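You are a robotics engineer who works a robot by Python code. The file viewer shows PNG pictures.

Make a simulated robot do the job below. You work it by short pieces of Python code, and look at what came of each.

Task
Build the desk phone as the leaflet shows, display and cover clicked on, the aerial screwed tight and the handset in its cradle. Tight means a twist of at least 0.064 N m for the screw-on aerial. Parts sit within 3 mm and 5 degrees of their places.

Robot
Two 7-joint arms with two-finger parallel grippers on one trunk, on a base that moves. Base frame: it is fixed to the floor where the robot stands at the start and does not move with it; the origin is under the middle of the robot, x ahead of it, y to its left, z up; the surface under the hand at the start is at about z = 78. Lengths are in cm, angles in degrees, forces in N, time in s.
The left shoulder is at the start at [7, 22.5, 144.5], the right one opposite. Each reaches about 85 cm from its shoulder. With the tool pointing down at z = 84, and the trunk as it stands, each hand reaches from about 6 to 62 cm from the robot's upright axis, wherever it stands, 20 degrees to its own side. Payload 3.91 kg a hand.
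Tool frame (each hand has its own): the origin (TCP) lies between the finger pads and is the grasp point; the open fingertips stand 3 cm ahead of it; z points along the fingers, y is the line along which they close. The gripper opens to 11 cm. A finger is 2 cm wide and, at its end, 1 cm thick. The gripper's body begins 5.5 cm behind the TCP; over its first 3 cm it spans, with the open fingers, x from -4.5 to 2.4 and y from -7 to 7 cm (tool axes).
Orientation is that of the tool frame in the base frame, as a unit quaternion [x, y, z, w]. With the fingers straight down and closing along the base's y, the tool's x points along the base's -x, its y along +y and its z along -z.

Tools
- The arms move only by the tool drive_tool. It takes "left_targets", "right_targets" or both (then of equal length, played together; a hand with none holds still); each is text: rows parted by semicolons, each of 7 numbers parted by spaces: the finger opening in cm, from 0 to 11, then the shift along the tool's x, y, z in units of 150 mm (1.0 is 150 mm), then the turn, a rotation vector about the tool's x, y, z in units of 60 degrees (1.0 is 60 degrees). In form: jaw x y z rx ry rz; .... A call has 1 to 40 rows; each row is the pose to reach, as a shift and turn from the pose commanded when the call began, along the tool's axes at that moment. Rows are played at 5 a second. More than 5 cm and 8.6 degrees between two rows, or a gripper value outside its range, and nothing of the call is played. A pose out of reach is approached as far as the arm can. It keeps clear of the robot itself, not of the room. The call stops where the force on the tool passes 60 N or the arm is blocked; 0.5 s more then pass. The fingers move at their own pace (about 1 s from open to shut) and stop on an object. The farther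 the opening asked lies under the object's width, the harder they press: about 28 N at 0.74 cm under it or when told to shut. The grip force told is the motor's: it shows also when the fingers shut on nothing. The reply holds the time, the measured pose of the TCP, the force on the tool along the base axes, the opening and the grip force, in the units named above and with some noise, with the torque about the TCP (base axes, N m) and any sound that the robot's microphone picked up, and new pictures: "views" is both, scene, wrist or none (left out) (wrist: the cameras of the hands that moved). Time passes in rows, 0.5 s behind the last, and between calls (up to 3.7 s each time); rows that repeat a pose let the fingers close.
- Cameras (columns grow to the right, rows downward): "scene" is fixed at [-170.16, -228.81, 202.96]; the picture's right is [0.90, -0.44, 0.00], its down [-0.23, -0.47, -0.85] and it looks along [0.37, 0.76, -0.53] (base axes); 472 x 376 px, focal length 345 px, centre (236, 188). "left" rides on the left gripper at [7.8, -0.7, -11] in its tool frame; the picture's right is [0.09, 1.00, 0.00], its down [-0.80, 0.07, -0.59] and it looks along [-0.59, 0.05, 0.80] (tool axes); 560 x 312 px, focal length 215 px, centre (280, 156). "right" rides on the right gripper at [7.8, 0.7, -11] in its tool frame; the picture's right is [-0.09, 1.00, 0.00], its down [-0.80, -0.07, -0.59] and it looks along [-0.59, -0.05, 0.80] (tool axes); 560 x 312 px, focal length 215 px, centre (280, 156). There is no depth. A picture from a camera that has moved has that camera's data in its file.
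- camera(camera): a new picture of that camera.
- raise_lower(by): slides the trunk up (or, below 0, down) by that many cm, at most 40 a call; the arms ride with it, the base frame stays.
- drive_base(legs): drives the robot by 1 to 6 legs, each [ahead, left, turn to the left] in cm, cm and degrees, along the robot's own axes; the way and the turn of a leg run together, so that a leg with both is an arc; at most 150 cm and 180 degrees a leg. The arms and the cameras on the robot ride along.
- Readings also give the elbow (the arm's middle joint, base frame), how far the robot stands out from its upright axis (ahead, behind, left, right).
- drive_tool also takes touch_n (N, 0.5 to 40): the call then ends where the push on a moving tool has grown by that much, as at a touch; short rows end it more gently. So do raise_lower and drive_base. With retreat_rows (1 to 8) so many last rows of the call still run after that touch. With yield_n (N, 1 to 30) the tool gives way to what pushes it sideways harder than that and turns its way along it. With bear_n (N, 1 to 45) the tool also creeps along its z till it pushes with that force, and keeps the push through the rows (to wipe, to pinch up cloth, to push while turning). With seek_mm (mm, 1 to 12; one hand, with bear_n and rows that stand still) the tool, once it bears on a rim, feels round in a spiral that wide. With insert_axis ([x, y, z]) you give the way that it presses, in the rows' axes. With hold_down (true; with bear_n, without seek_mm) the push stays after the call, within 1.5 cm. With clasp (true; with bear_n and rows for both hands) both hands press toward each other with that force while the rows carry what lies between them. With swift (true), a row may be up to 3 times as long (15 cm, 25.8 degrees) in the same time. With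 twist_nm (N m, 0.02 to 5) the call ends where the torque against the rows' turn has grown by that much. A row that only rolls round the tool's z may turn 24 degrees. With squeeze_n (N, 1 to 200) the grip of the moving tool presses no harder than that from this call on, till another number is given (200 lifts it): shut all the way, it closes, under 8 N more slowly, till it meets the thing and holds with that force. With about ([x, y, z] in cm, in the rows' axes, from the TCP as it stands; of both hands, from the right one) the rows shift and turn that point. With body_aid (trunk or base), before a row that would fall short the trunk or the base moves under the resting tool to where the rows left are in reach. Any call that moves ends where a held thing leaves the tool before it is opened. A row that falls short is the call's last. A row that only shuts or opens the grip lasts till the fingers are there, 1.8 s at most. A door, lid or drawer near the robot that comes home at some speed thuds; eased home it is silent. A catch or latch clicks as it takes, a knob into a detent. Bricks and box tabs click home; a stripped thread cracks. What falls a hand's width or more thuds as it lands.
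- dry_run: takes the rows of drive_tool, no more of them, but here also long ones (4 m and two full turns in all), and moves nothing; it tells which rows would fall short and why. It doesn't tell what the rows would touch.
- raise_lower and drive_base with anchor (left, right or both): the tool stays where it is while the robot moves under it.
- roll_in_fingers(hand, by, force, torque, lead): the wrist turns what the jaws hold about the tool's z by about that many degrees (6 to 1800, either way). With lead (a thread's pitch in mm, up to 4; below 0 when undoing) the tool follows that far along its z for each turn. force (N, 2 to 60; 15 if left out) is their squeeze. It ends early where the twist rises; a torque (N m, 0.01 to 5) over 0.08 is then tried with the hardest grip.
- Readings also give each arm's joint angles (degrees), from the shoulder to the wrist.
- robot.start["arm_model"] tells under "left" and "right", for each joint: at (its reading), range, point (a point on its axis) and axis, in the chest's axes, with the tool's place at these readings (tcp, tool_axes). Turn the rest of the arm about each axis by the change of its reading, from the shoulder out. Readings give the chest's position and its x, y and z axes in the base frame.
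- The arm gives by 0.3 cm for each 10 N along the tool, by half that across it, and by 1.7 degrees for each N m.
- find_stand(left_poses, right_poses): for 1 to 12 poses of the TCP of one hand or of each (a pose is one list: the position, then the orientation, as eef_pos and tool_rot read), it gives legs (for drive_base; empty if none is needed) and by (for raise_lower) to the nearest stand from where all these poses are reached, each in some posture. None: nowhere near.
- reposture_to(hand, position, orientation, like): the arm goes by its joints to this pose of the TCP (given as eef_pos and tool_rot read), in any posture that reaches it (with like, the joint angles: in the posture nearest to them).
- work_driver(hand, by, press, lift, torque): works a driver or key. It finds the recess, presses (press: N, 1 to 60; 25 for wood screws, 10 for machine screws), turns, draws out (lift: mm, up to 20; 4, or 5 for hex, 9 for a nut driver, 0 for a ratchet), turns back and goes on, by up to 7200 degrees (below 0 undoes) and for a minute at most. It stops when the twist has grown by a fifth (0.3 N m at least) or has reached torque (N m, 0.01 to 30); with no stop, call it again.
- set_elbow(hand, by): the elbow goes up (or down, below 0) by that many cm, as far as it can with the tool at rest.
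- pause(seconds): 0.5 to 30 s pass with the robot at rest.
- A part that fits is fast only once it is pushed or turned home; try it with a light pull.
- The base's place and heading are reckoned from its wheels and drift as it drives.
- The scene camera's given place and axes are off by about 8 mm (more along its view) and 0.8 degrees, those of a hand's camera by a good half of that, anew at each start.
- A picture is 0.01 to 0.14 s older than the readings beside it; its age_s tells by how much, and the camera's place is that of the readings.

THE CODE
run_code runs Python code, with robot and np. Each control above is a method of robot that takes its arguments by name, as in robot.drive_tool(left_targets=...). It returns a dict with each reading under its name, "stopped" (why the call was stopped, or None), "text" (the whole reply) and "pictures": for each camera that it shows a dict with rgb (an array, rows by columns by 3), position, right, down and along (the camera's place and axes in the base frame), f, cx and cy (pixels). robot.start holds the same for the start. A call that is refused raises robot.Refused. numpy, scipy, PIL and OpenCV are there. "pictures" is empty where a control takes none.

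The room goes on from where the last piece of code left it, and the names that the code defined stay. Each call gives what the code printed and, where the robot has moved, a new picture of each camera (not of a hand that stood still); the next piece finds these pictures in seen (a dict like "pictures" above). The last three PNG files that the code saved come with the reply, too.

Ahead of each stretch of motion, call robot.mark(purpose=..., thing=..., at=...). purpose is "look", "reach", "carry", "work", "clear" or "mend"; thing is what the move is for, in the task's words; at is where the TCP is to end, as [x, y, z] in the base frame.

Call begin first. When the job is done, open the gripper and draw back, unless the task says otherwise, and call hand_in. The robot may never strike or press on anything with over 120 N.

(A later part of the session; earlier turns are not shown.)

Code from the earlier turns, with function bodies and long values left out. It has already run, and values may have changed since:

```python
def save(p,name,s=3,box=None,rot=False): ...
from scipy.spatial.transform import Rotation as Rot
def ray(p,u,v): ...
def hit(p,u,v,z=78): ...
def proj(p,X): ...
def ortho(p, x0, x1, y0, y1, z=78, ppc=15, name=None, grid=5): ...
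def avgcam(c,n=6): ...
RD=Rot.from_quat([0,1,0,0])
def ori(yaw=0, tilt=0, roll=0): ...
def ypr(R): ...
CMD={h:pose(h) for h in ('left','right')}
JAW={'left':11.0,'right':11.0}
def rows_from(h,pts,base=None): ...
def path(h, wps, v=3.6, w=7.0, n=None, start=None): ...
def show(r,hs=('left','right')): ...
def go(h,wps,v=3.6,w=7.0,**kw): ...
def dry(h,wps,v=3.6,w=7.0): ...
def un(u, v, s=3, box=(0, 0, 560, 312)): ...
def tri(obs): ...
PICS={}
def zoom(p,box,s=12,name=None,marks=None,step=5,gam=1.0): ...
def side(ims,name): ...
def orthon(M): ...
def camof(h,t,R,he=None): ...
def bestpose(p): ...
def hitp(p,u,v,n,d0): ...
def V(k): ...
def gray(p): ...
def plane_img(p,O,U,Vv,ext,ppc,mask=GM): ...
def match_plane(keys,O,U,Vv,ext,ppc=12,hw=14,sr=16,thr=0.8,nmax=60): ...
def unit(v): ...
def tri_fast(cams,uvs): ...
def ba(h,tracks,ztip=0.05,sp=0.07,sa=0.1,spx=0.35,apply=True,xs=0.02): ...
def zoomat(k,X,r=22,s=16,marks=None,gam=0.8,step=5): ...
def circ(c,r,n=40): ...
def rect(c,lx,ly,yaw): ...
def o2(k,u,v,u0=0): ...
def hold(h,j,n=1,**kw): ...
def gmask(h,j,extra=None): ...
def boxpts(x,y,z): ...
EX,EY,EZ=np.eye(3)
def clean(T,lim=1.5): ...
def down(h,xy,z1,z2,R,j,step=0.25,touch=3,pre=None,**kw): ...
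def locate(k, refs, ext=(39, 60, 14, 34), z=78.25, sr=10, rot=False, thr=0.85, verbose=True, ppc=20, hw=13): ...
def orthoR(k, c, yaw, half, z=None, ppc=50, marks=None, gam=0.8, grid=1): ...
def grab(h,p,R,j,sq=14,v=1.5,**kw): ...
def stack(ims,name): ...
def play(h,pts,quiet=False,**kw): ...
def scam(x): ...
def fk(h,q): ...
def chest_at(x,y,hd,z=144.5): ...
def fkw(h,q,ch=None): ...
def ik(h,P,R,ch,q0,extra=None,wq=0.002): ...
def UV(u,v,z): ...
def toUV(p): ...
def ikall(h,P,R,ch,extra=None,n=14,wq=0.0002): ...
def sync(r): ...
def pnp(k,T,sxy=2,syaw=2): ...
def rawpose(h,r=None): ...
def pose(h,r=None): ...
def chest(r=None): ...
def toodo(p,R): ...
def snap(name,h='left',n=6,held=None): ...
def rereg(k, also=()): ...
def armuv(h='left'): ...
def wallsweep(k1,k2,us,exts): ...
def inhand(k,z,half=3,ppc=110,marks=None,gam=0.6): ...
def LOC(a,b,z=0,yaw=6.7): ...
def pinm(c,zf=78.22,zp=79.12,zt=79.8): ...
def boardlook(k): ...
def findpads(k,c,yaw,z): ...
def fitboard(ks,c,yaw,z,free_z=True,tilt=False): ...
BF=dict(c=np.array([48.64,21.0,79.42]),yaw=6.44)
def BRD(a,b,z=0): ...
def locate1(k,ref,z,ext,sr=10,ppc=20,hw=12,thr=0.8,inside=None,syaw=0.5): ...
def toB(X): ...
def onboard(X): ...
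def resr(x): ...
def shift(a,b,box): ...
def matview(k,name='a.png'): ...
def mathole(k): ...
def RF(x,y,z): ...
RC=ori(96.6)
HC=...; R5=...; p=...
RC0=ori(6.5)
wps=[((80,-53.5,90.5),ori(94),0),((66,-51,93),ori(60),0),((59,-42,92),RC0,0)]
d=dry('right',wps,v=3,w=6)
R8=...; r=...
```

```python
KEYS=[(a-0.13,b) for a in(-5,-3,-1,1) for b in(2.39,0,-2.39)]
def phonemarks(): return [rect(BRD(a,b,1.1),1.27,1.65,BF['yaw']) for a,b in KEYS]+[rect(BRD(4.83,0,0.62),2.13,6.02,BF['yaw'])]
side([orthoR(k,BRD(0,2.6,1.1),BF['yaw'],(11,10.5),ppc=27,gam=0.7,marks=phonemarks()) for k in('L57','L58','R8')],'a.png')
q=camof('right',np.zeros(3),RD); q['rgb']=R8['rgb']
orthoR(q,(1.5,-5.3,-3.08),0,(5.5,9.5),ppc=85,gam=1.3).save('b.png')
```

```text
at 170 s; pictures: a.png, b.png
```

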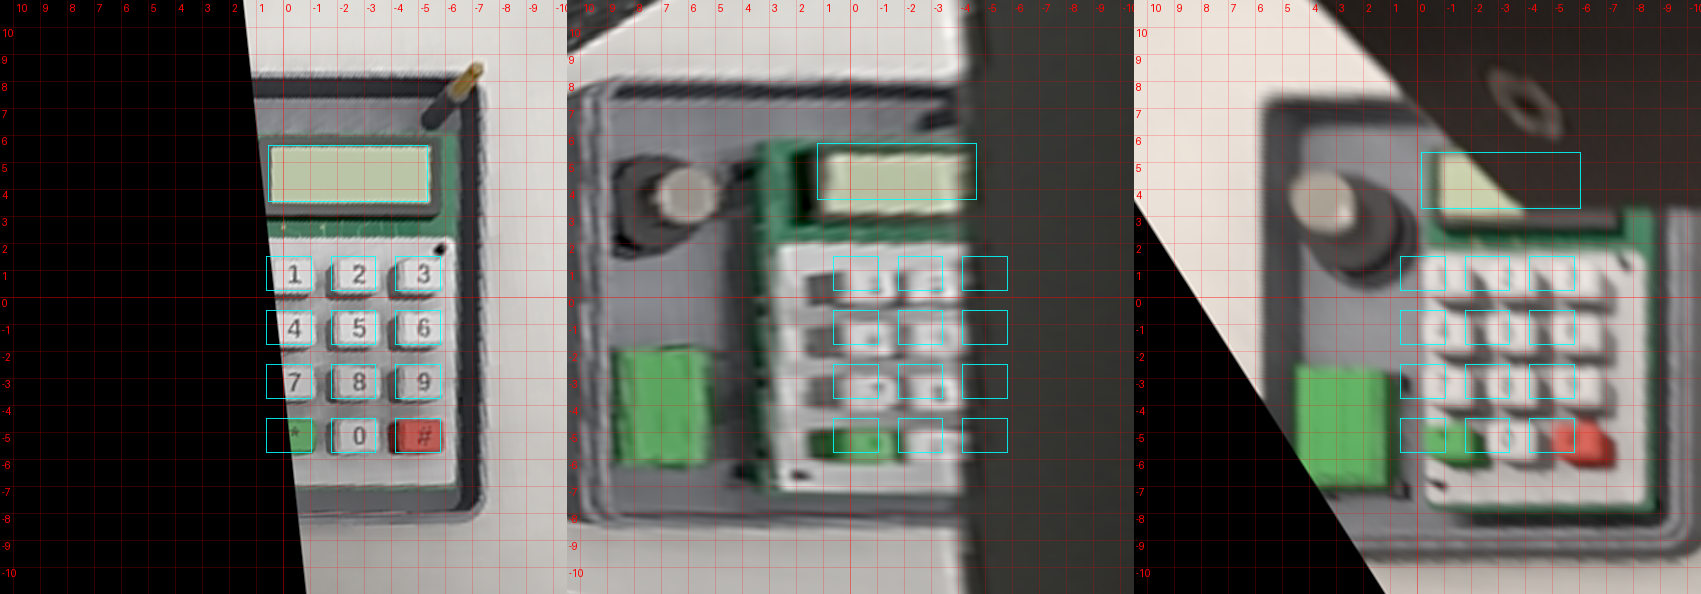

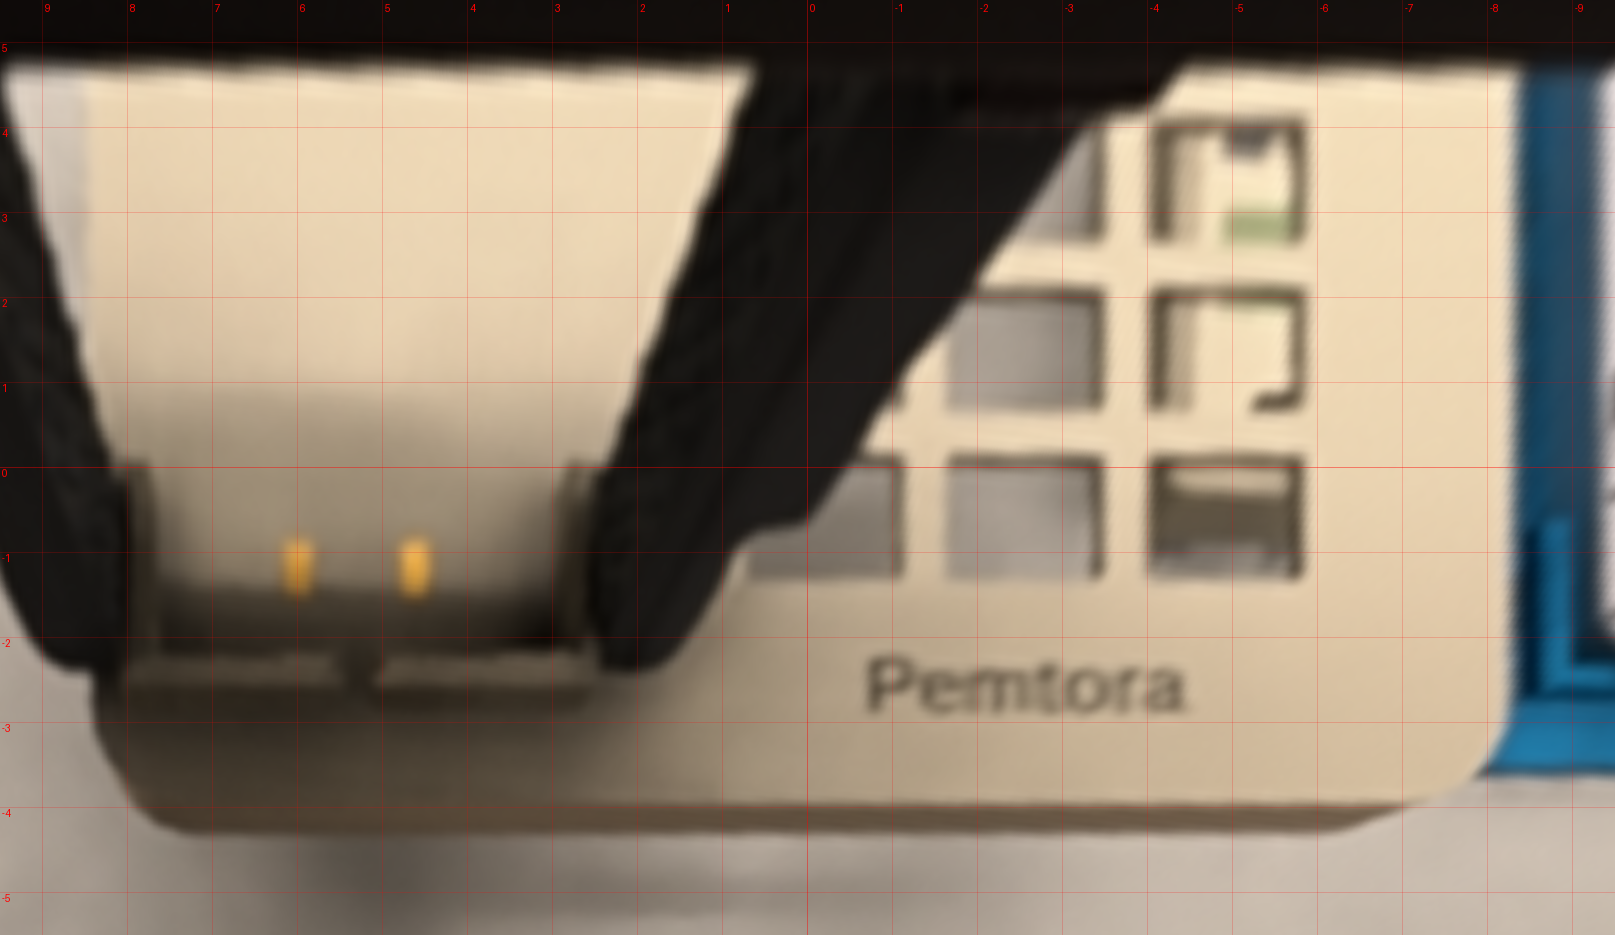

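```python
BF['c']=BRD(-0.51,-0.42)
PC=BRD(-6.0,7.93); PC[2]=0; print(PC); RC0=ori(BF['yaw'])
wps=[(PC+[-0.3,-4,89],RC0,0),(PC+[0,0,86.2],RC0,0)]
d=dry('right',wps,v=2.8)
def covermarks(k):
    t,R=PICS[k].get('fit') or bestpose(PICS[k]); c=t+R.apply([-1.01,-7.95,3.23]); print('hole 0 in board frame',toB(c),ypr(R))
if 'every row' in d['text']:
    r=go('right',wps,v=2.8)
    R9=snap('R9','right',held=HC); L59=snap('L59'); covermarks('R9')
    SH=lambda z,g=0: rect(BRD(0.6,2.63,z-79.42),18.0+g,16.85+g,BF['yaw'])
    orthoR('R9',BRD(-4,2.6,-0.25),BF['yaw'],(7,11),ppc=72,gam=0.8,marks=[SH(79.17)]).save('a.png')
    zoom(L59,(215,120,355,195),11,gam=0.8,step=0).rotate(180).save('b.png')
```

```text
[41.33 27.73  0.  ]
14 rows: every row is in reach
t 173.0 stopped: None
  right [41.13 28.01 86.17] ypr [ 6.21  0.34 -0.13] F [0.5, 0.0, -0.1] T [0.0, 0.03, 0.01] open 5.35 grip 28.0 q [59.7, -1.3, -104.7, 83.2, -72.4, -28.8, 168.5] elb [44.04, 0.27, 120.31]
   right joints allow a turn about the tool's z of : [10.0, -190.0]
  cmd [41.33 27.73 86.2 ] [ 6.44 -0.    0.  ] rows 14
hole 0 in board frame [-5.09  0.16  3.56] [ 6.29  0.24 -0.12]
at 173 s; pictures: scene, right, a.png, b.png
```

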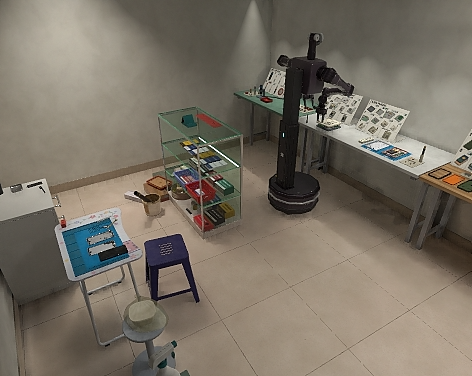

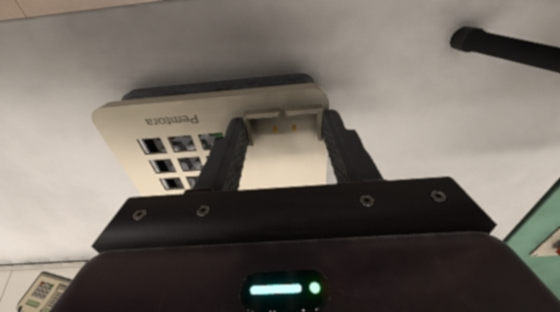

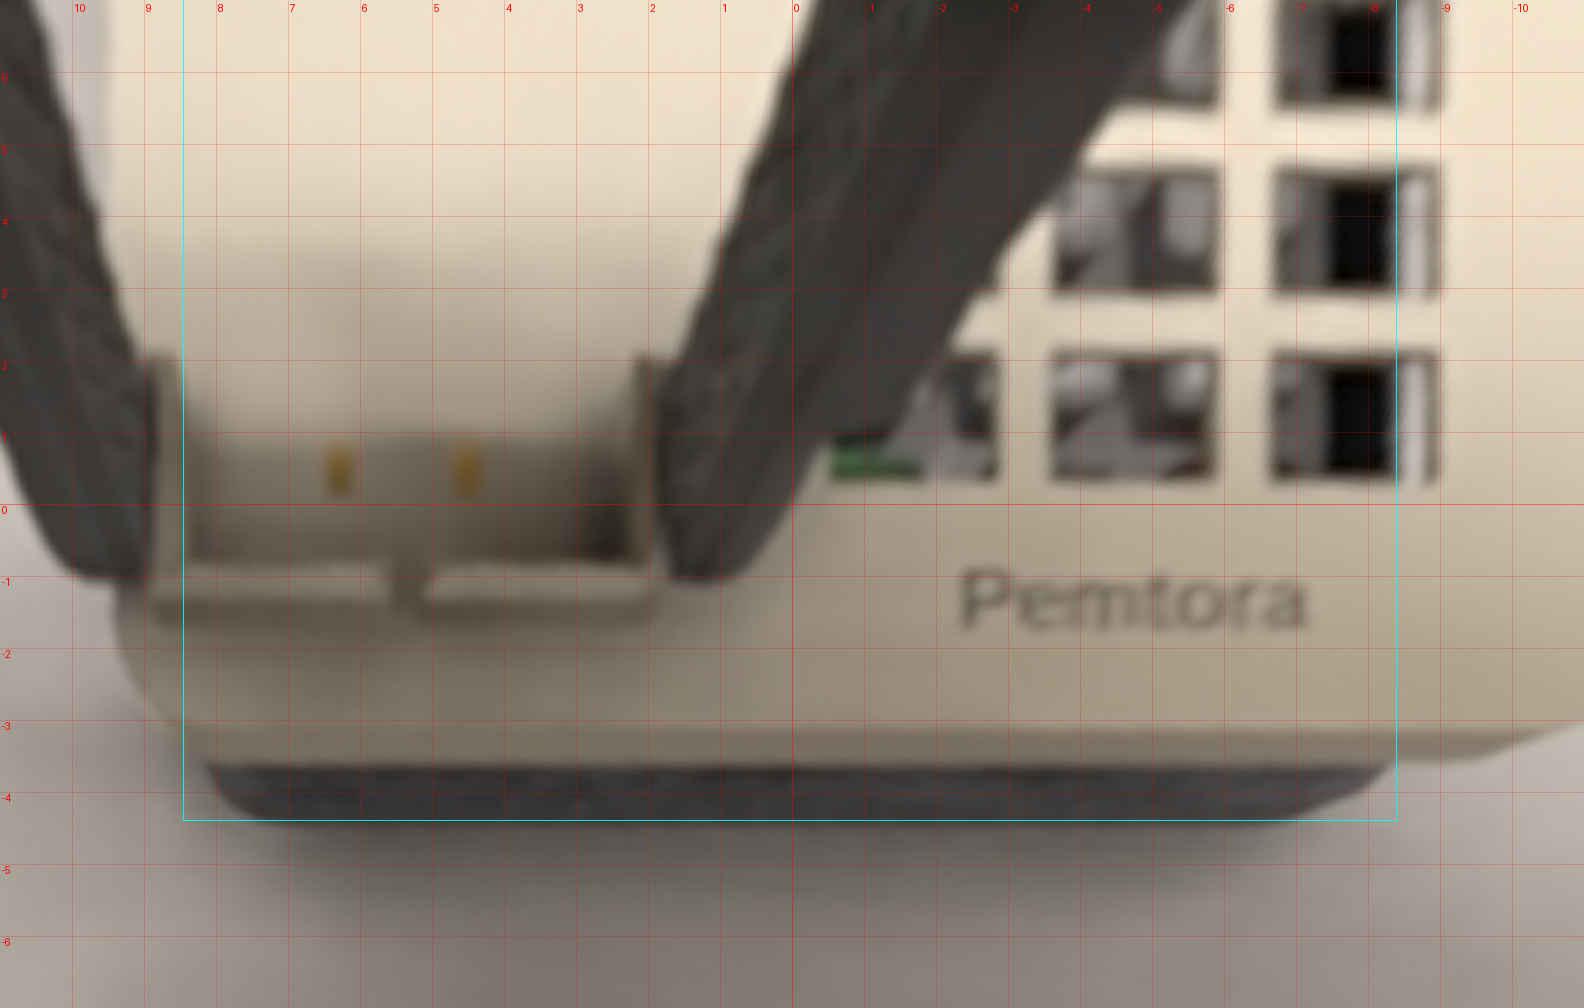

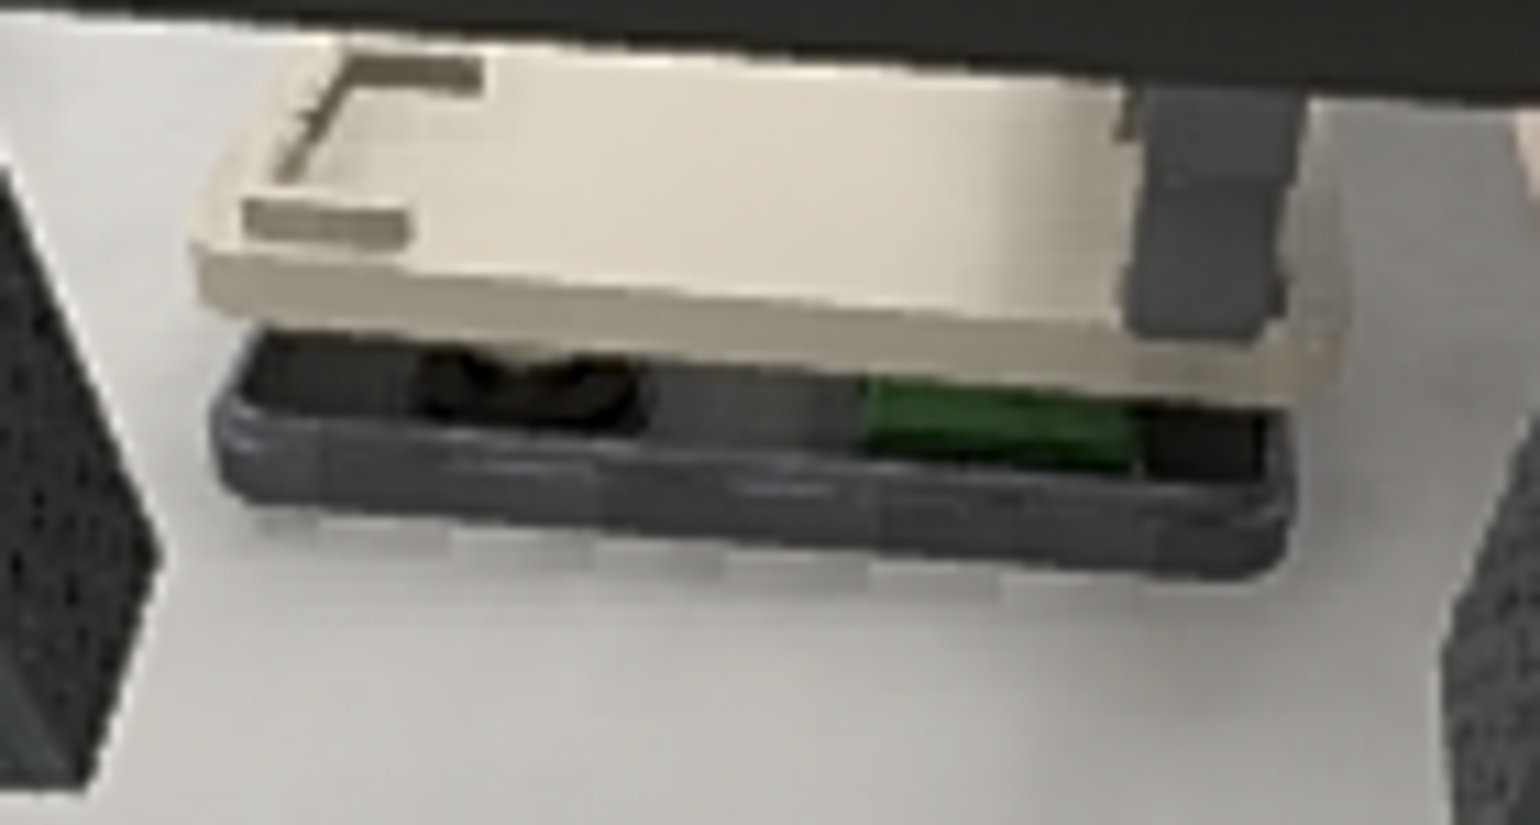

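```python
from scipy.ndimage import map_coordinates
def rrect(L,W,r,n=9,m=14):
    pts=[];nr=[]
    cs=[(1,1,0),(-1,1,90),(-1,-1,180),(1,-1,270)]
    for i,(sx,sy,a0) in enumerate(cs):
        c=np.array([sx*(L/2-r),sy*(W/2-r),0])
        for a in np.radians(np.linspace(a0,a0+90,n)): d=np.array([np.cos(a),np.sin(a),0]); pts.append(c+r*d); nr.append(d)
        sx2,sy2,_=cs[(i+1)%4]; c2=np.array([sx2*(L/2-r),sy2*(W/2-r),0])
        for s in np.linspace(0,1,m+2)[1:-1]: pts.append(c+(c2-c)*s+r*d); nr.append(d)
    return np.array(pts),np.array(nr)
def outline(c,yaw,z,L=18.0,W=16.85,r=1.25,R=None):
    P,N=rrect(L,W,r); R=R or Rot.from_euler('z',yaw,degrees=True)
    P=np.array([c[0],c[1],z])+R.apply(P); return np.r_[P,P[:1]]
def coverpose(k):
    t,R=PICS[k].get('fit') or bestpose(PICS[k]); return t+R.apply([-1.01-5.6,-7.95+2.62,3.23]),R*RD.inv()
def both(kr,kl,sc,sy,dl=(0,0,0),name='a.png'):
    c,R=coverpose(kr); print('cover centre',toB(c),R.as_euler('ZYX',degrees=True))
    ms=[outline(c,0,c[2],R=R),outline(c-R.apply(EZ)*1.24,0,c[2]-1.24,R=R),outline(sc,sy,78.0),outline(sc,sy,79.2)]
    a=zoom(PICS[kr],(80,60,340,130),6,gam=0.8,step=0,marks=[proj(V(kr),m) for m in ms]).rotate(180)
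    b=zoom(PICS[kl],(225,130,345,190),13,gam=0.8,step=0,marks=[proj(V(kl),m+dl) for m in ms]).rotate(180)
    stack([a,b],name)
both('R9','L59',BRD(0.9,2.63),BF['yaw'])
```

```text
cover centre [0.51 2.76 3.58] [ 6.29 -0.24 -0.12]
at 173 s; pictures: a.png
```

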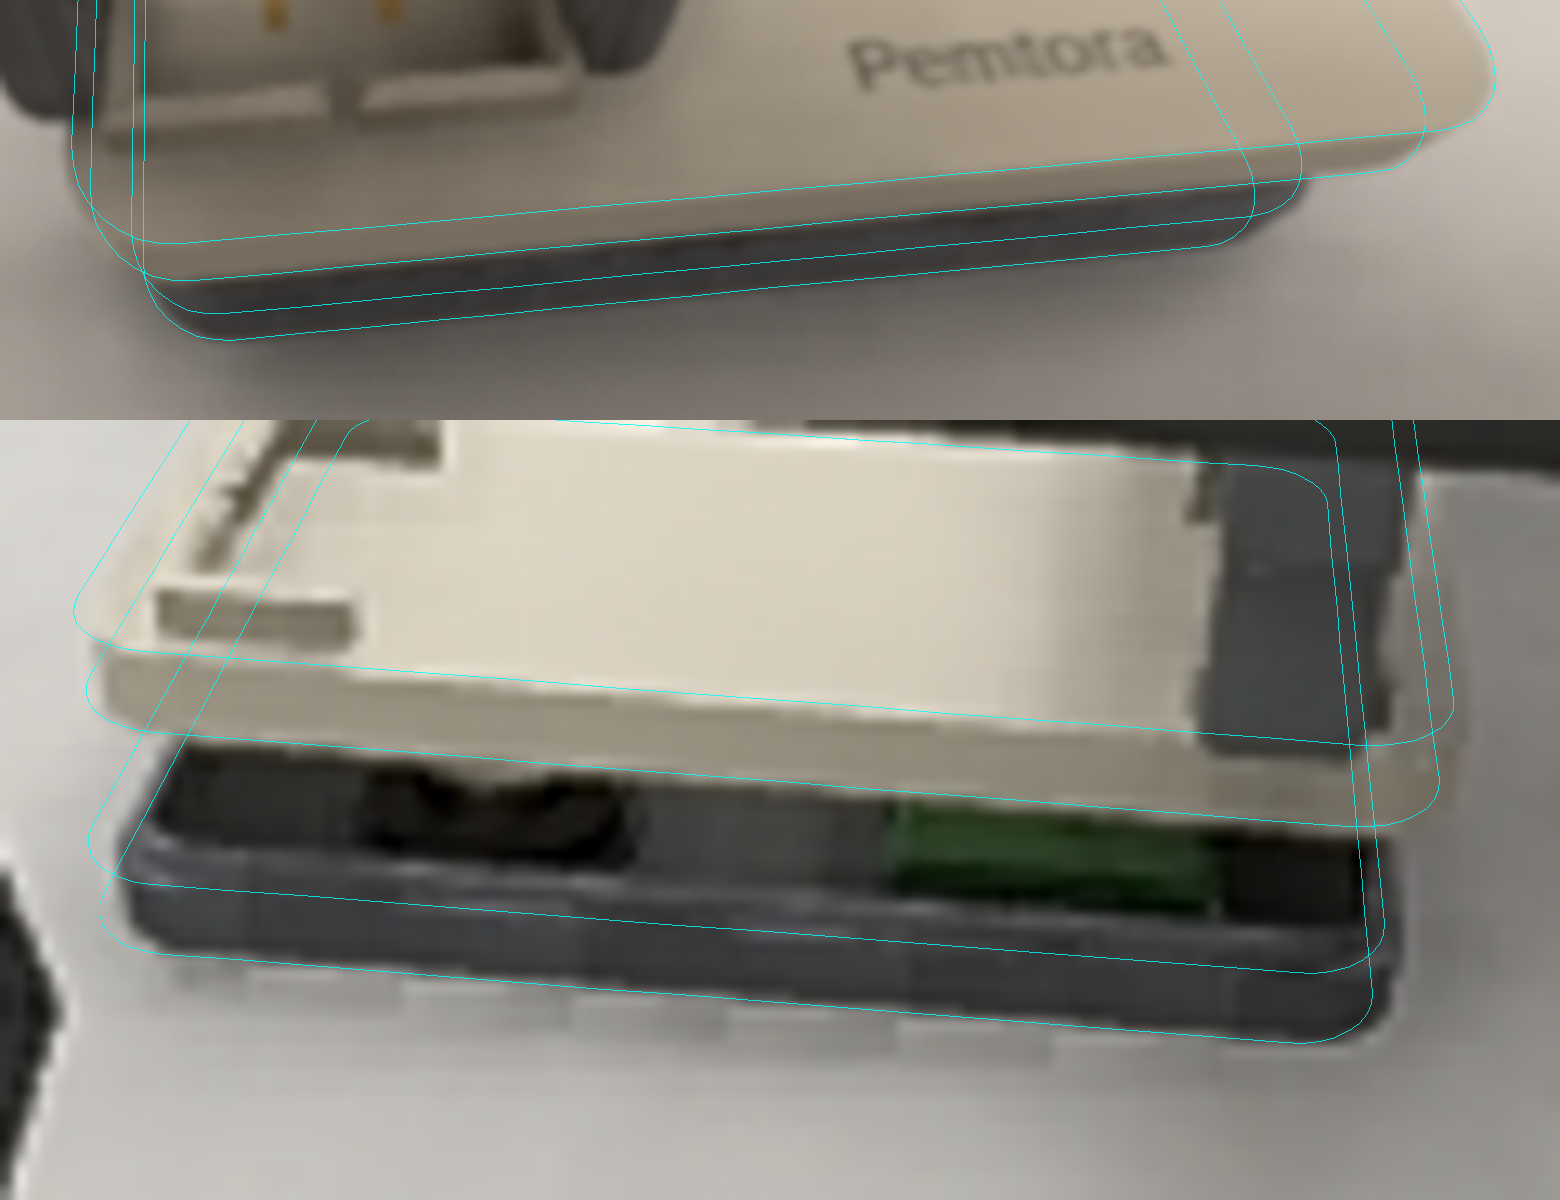

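```python
RC0=ori(BF['yaw']+0.12,-0.15,0.05)
p=CMD['right'][0]+BRD(0.28,-0.17)-BRD(0,0); p[2]=84.9
r=play('right',[(p+[0,0,0.7],RC0,0),(p+[0,0,0.25],RC0,0),(p,RC0,0)])
R10=snap('R10','right',held=HC); L60=snap('L60')
both('R10','L60',BRD(0.8,2.59),BF['yaw'],dl=BRD(-0.2,0.03)-BRD(0,0))
orthoR('R10',BRD(-3,0,1.05),BF['yaw'],(4,5),ppc=110,gam=0.7,marks=[rect(BRD(a+0.2,b-0.03,1.05),1.27,1.65,BF['yaw']) for a in(-5,-3,-1) for b in(2.39,0,-2.39)]).save('b.png')
```

```text
t 173.9 stopped: None
  right [41.53 27.71 84.88] ypr [ 6.79 -0.45  0.14] F [0.4, 0.4, -1.3] T [0.05, 0.03, 0.01] open 5.35 grip 28.2 q [58.9, -0.9, -105.4, 81.3, -70.3, -28.2, 165.3] elb [43.64, 0.09, 119.94]
   right joints allow a turn about the tool's z of : [20.0, -180.0]
  cmd [41.63 27.59 84.9 ] [ 6.56 -0.15  0.05] rows 3
cover centre [0.75 2.57 2.12] [6.85 0.47 0.12]
at 174 s; pictures: scene, right, a.png, b.png
```

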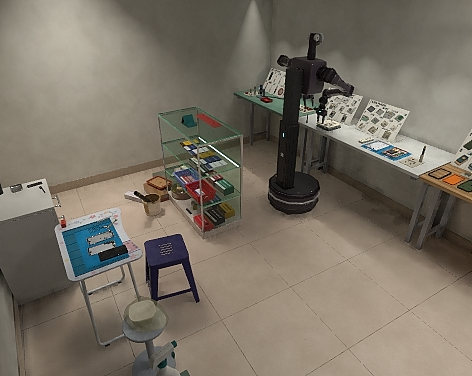

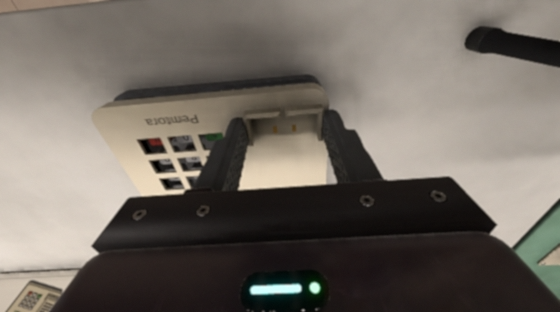

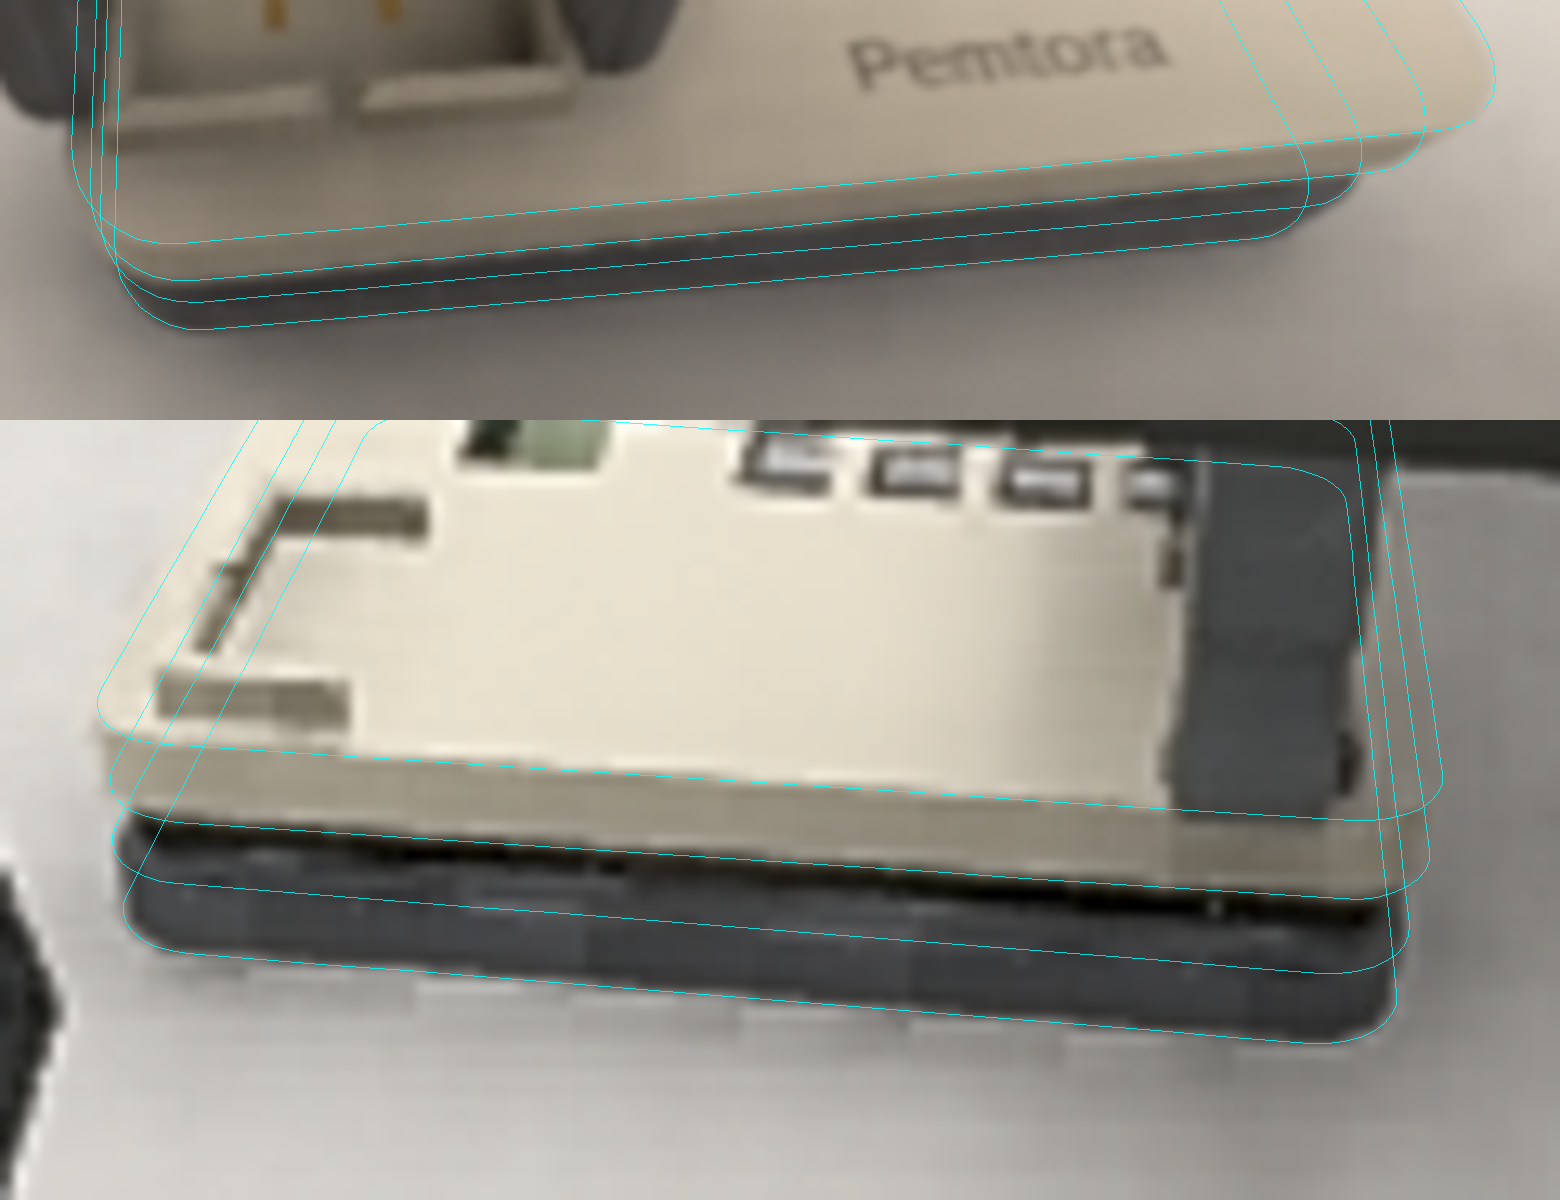

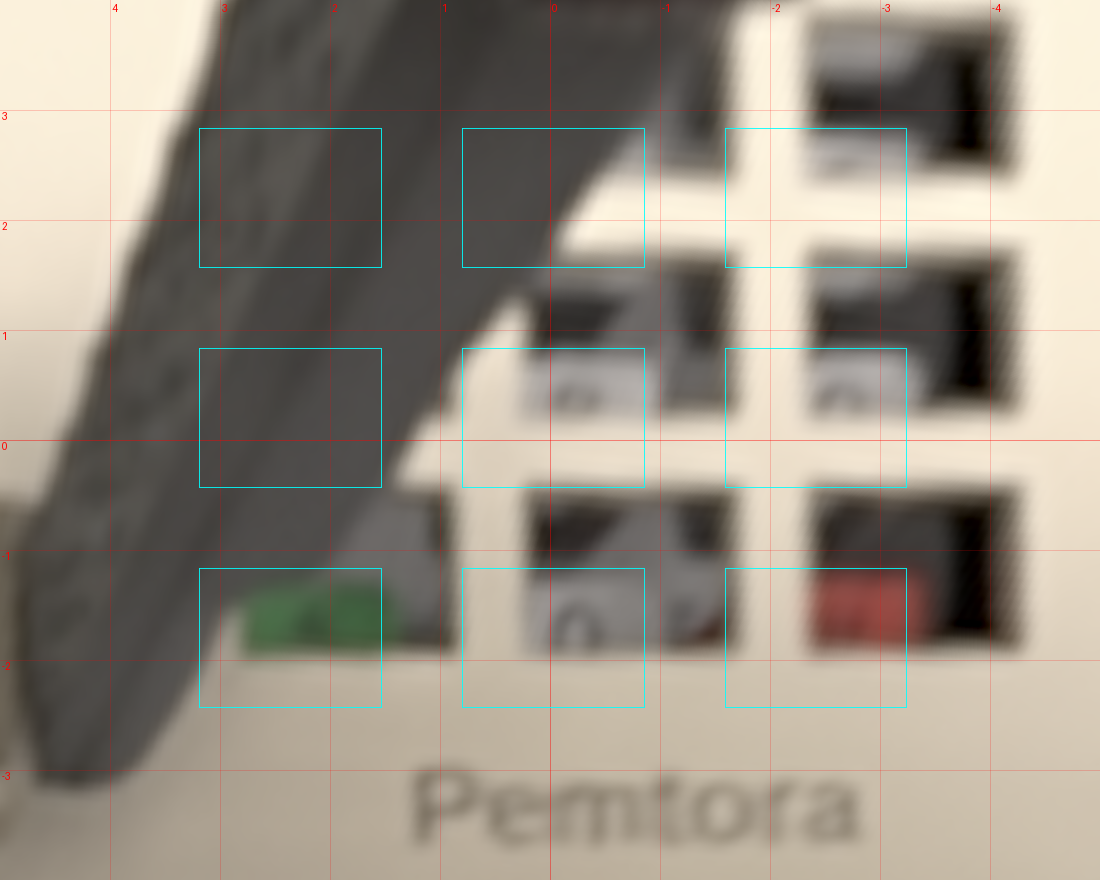

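```python
import inspect
print(CMD, JAW)
snap('R11','right',held=HC); snap('L61','left')
both('R11','L61',BRD(0.8,2.59),BF['yaw'],dl=BRD(-0.2,0.03)-BRD(0,0))
```

```text
{'left': (array([42.9 , 50.25, 93.9 ]), Rotation.from_matrix(array([[-0.11,  0.99,  0.04],
                            [ 0.94,  0.12, -0.31],
                            [-0.31,  0.  , -0.95]]))), 'right': (array([41.63, 27.59, 84.9 ]), Rotation.from_matrix(array([[-0.99, -0.11, -0.  ],
                            [-0.11,  0.99,  0.  ],
                            [ 0.  ,  0.  , -1.  ]])))} {'left': 9.0, 'right': 0}
cover centre [0.75 2.57 2.12] [6.85 0.47 0.12]
at 174 s; pictures: a.png
```

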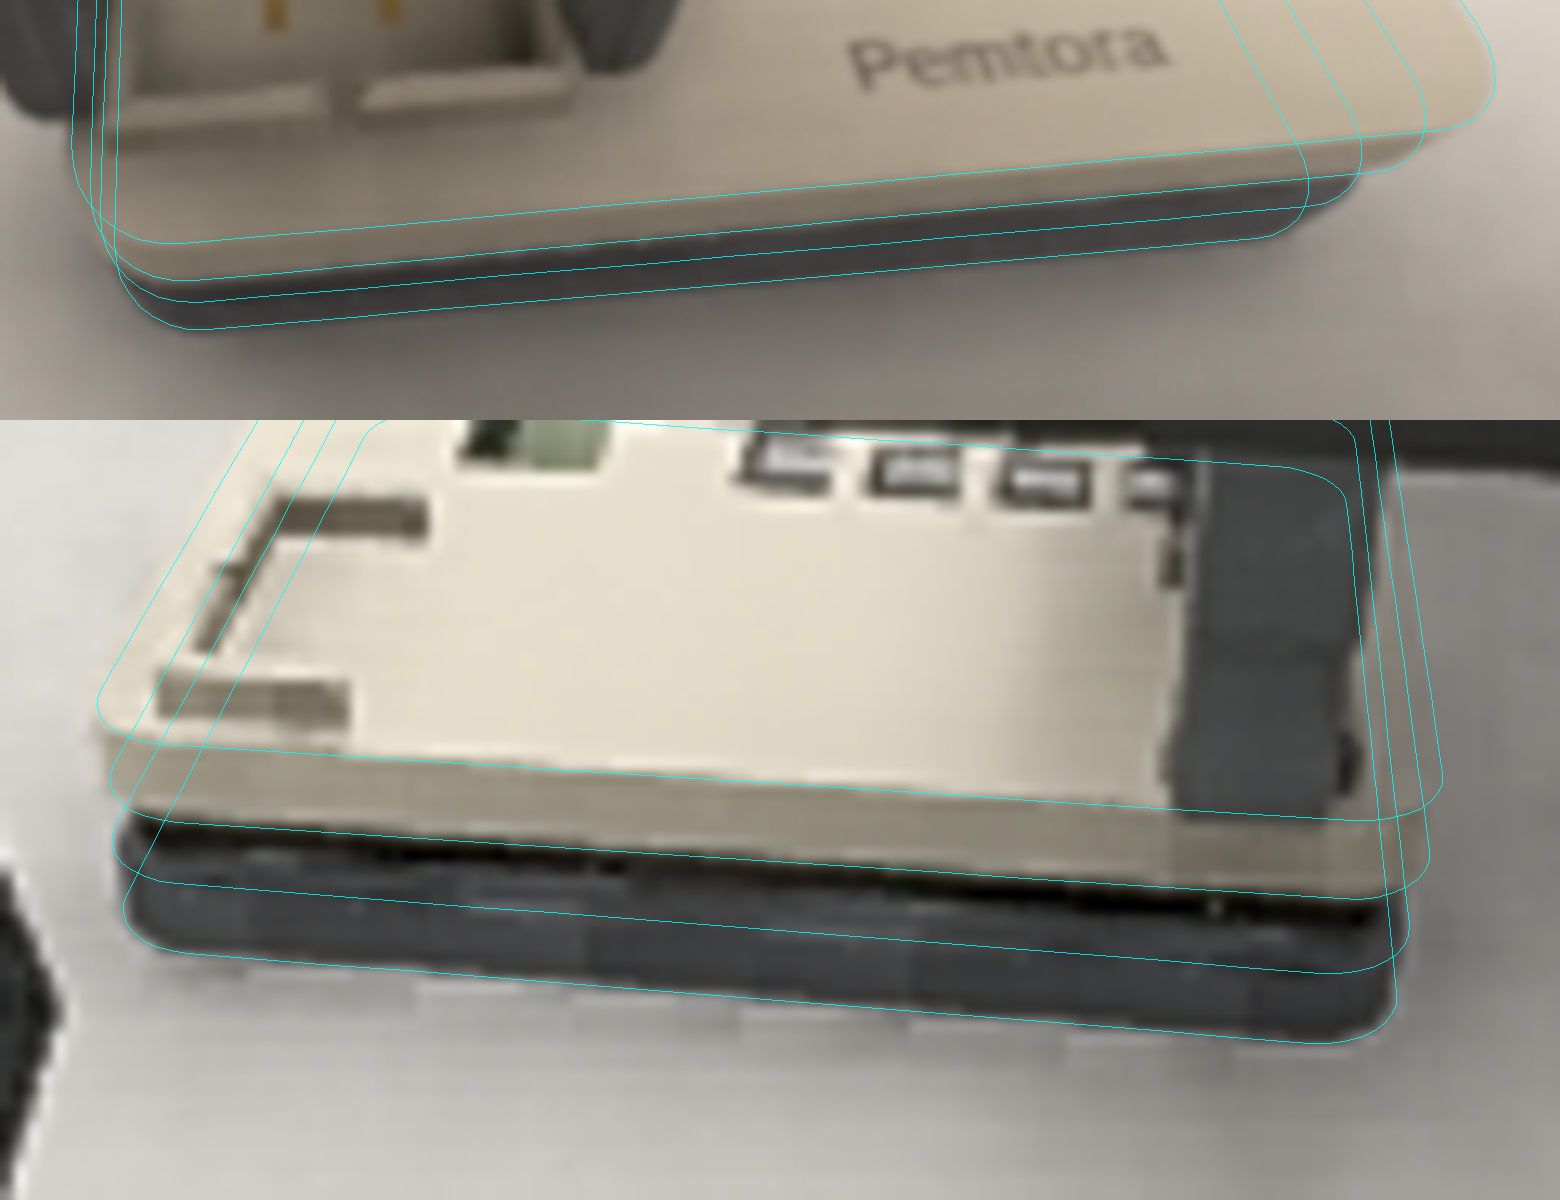

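```python
RC1=ori(6.35,0.05,0)
robot.mark(purpose='carry',thing='cover',at=[41.64,27.59,83.6])
r=down('right',(41.64,27.59),84.7,83.3,RC1,0,step=0.15,touch=3)
print(r['text'])
snap('R12','right',held=HC); snap('L62','left')
both('R12','L62',BRD(0.8,2.59),BF['yaw'],dl=BRD(-0.2,0.03)-BRD(0,0))
print(CMD['right'][0])
```

```text
t 176.5 stopped: stopped in row 10 (right hand): the force on the tool changed by as much as was asked; the commanded pose now lies on the row's line, as far along as the tool got
  right [41.53 27.83 83.59] ypr [ 6.32 -0.13 -0.22] F [-0.6, -0.2, 0.2] T [-0.01, 0.04, -0.01] open 5.35 grip 27.6 q [57.8, -1.5, -106.2, 78.8, -68.6, -28.8, 164.0] elb [43.65, 0.07, 119.3]
   right joints allow a turn about the tool's z of : [170.0, -170.0]
   stopped in row 10 (right hand) : the force on the tool changed by as much as was asked; the commanded pose now lies on the row's line, as far along as the tool got
  cmd [41.64 27.59 83.59] [6.35 0.05 0.  ] rows 10
t: 176.5
left_eef_pos: [42.99, 50.2, 93.87]
left_tool_rot: [0.658, 0.737, -0.104, 0.118]
left_force: [0.6, 0.0, 0.7]
left_ft_torque: [0.0, 0.0, 0.01]
left_opening: 8.79
left_grip_force: 0.1
left_joint angles: [80.7, 85.4, -116.8, 119.1, -47.3, -2.6, 33.0]
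left_elbow: [22.05, 72.09, 134.35]
right_eef_pos: [41.48, 27.77, 83.59]
right_tool_rot: [-0.052, 0.999, -0.002, -0.001]
right_force: [-0.6, -0.2, 0.2]
right_ft_torque: [-0.01, 0.04, -0.01]
right_opening: 5.35
right_grip_force: 27.6
right_joint angles: [57.8, -1.5, -106.2, 78.8, -68.6, -28.8, 164.0]
right_elbow: [43.65, 0.07, 119.3]
right joints allow a turn about the tool's z of: [170.0, -170.0]
trunk travel left (down, up): [-85.4, 8.6]
robot x, y, heading: [11.44, 19.72, 0.4]
stands out: [39.8, 26.5, 59.3, 28.1]
chest position: [11.71, 20.0, 135.78]
chest axes: [[1.0, 0.0071, -0.003], [-0.0071, 1.0, -0.0021], [0.0029, 0.0022, 1.0]]
stopped in row 10 (right hand): the force on the tool changed by as much as was asked; the commanded pose now lies on the row's line, as far along as the tool got
cover centre [0.82 2.52 0.97] [ 6.3   0.25 -0.23]
[41.64 27.59 83.59]
at 176 s; pictures: scene, right, a.png
```

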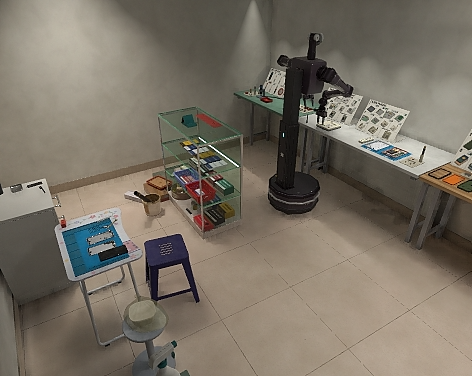

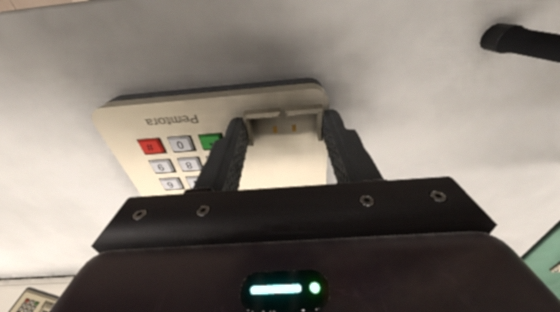

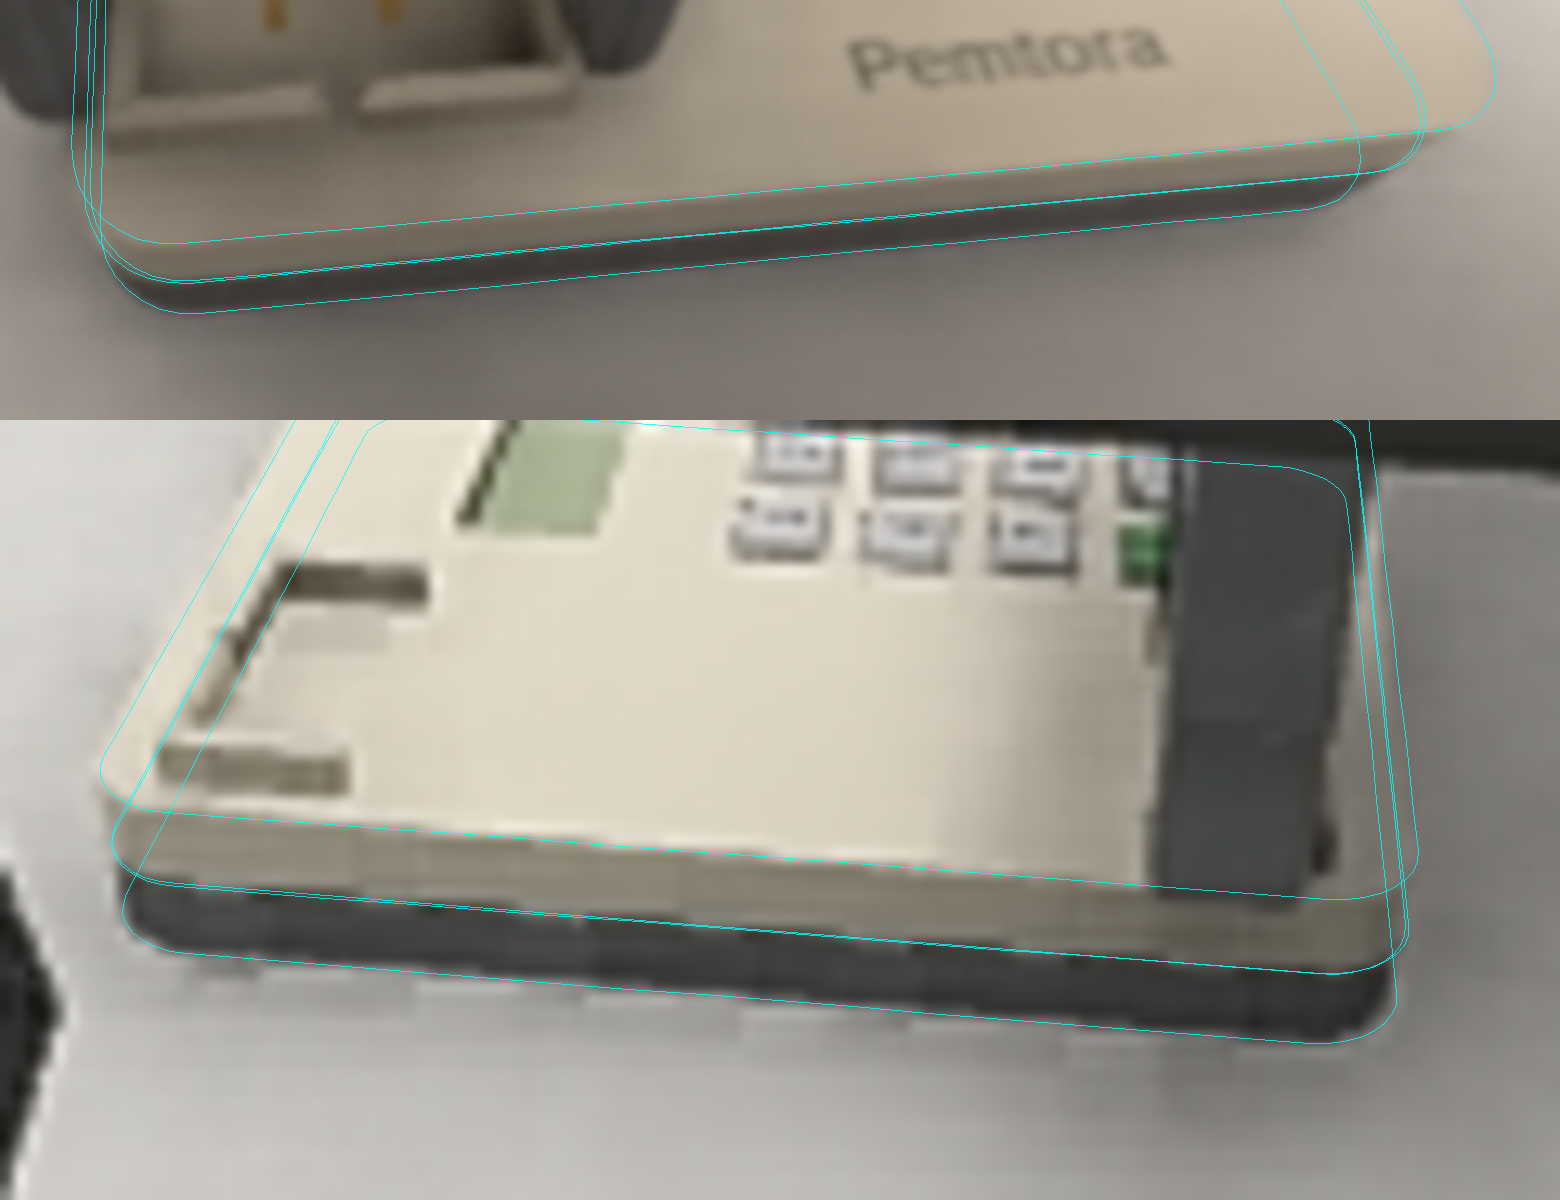

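```python
robot.mark(purpose='work',thing='cover',at=[41.62,27.65,83.3])
r=down('right',(41.62,27.62),83.47,82.6,RC1,0,step=0.12,touch=24)
print(r['text'][-400:])
snap('R13','right',held=HC); snap('L63','left')
both('R13','L63',BRD(0.8,2.59),BF['yaw'],dl=BRD(-0.2,0.03)-BRD(0,0))
print(CMD['right'][0])
```

```text
t 178.2 stopped: None
  right [41.48 27.72 83.51] ypr [ 6.32 -0.13 -0.22] F [0.0, -5.0, 21.8] T [-0.03, 0.14, -0.03] open 5.35 grip 28.1 q [57.5, -1.7, -106.1, 78.1, -68.5, -28.8, 163.5] elb [43.14, 0.2, 118.9]
   right joints allow a turn about the tool's z of : [170.0, -160.0]
   heard : snap
  cmd [41.62 27.62 82.63] [6.35 0.05 0.  ] rows 8
s: [57.5, -1.7, -106.1, 78.1, -68.5, -28.8, 163.5]
right_elbow: [43.14, 0.2, 118.9]
right joints allow a turn about the tool's z of: [170.0, -160.0]
trunk travel left (down, up): [-85.4, 8.6]
robot x, y, heading: [11.44, 19.72, 0.4]
stands out: [39.8, 26.5, 59.2, 28.2]
chest position: [11.43, 19.8, 135.88]
chest axes: [[1.0, 0.007, -0.0017], [-0.007, 1.0, -0.001], [0.0017, 0.001, 1.0]]
heard: snap
cover centre [0.79 2.49 0.85] [ 6.3   0.16 -0.2 ]
[41.62 27.62 82.63]
at 178 s; pictures: scene, a.png
```

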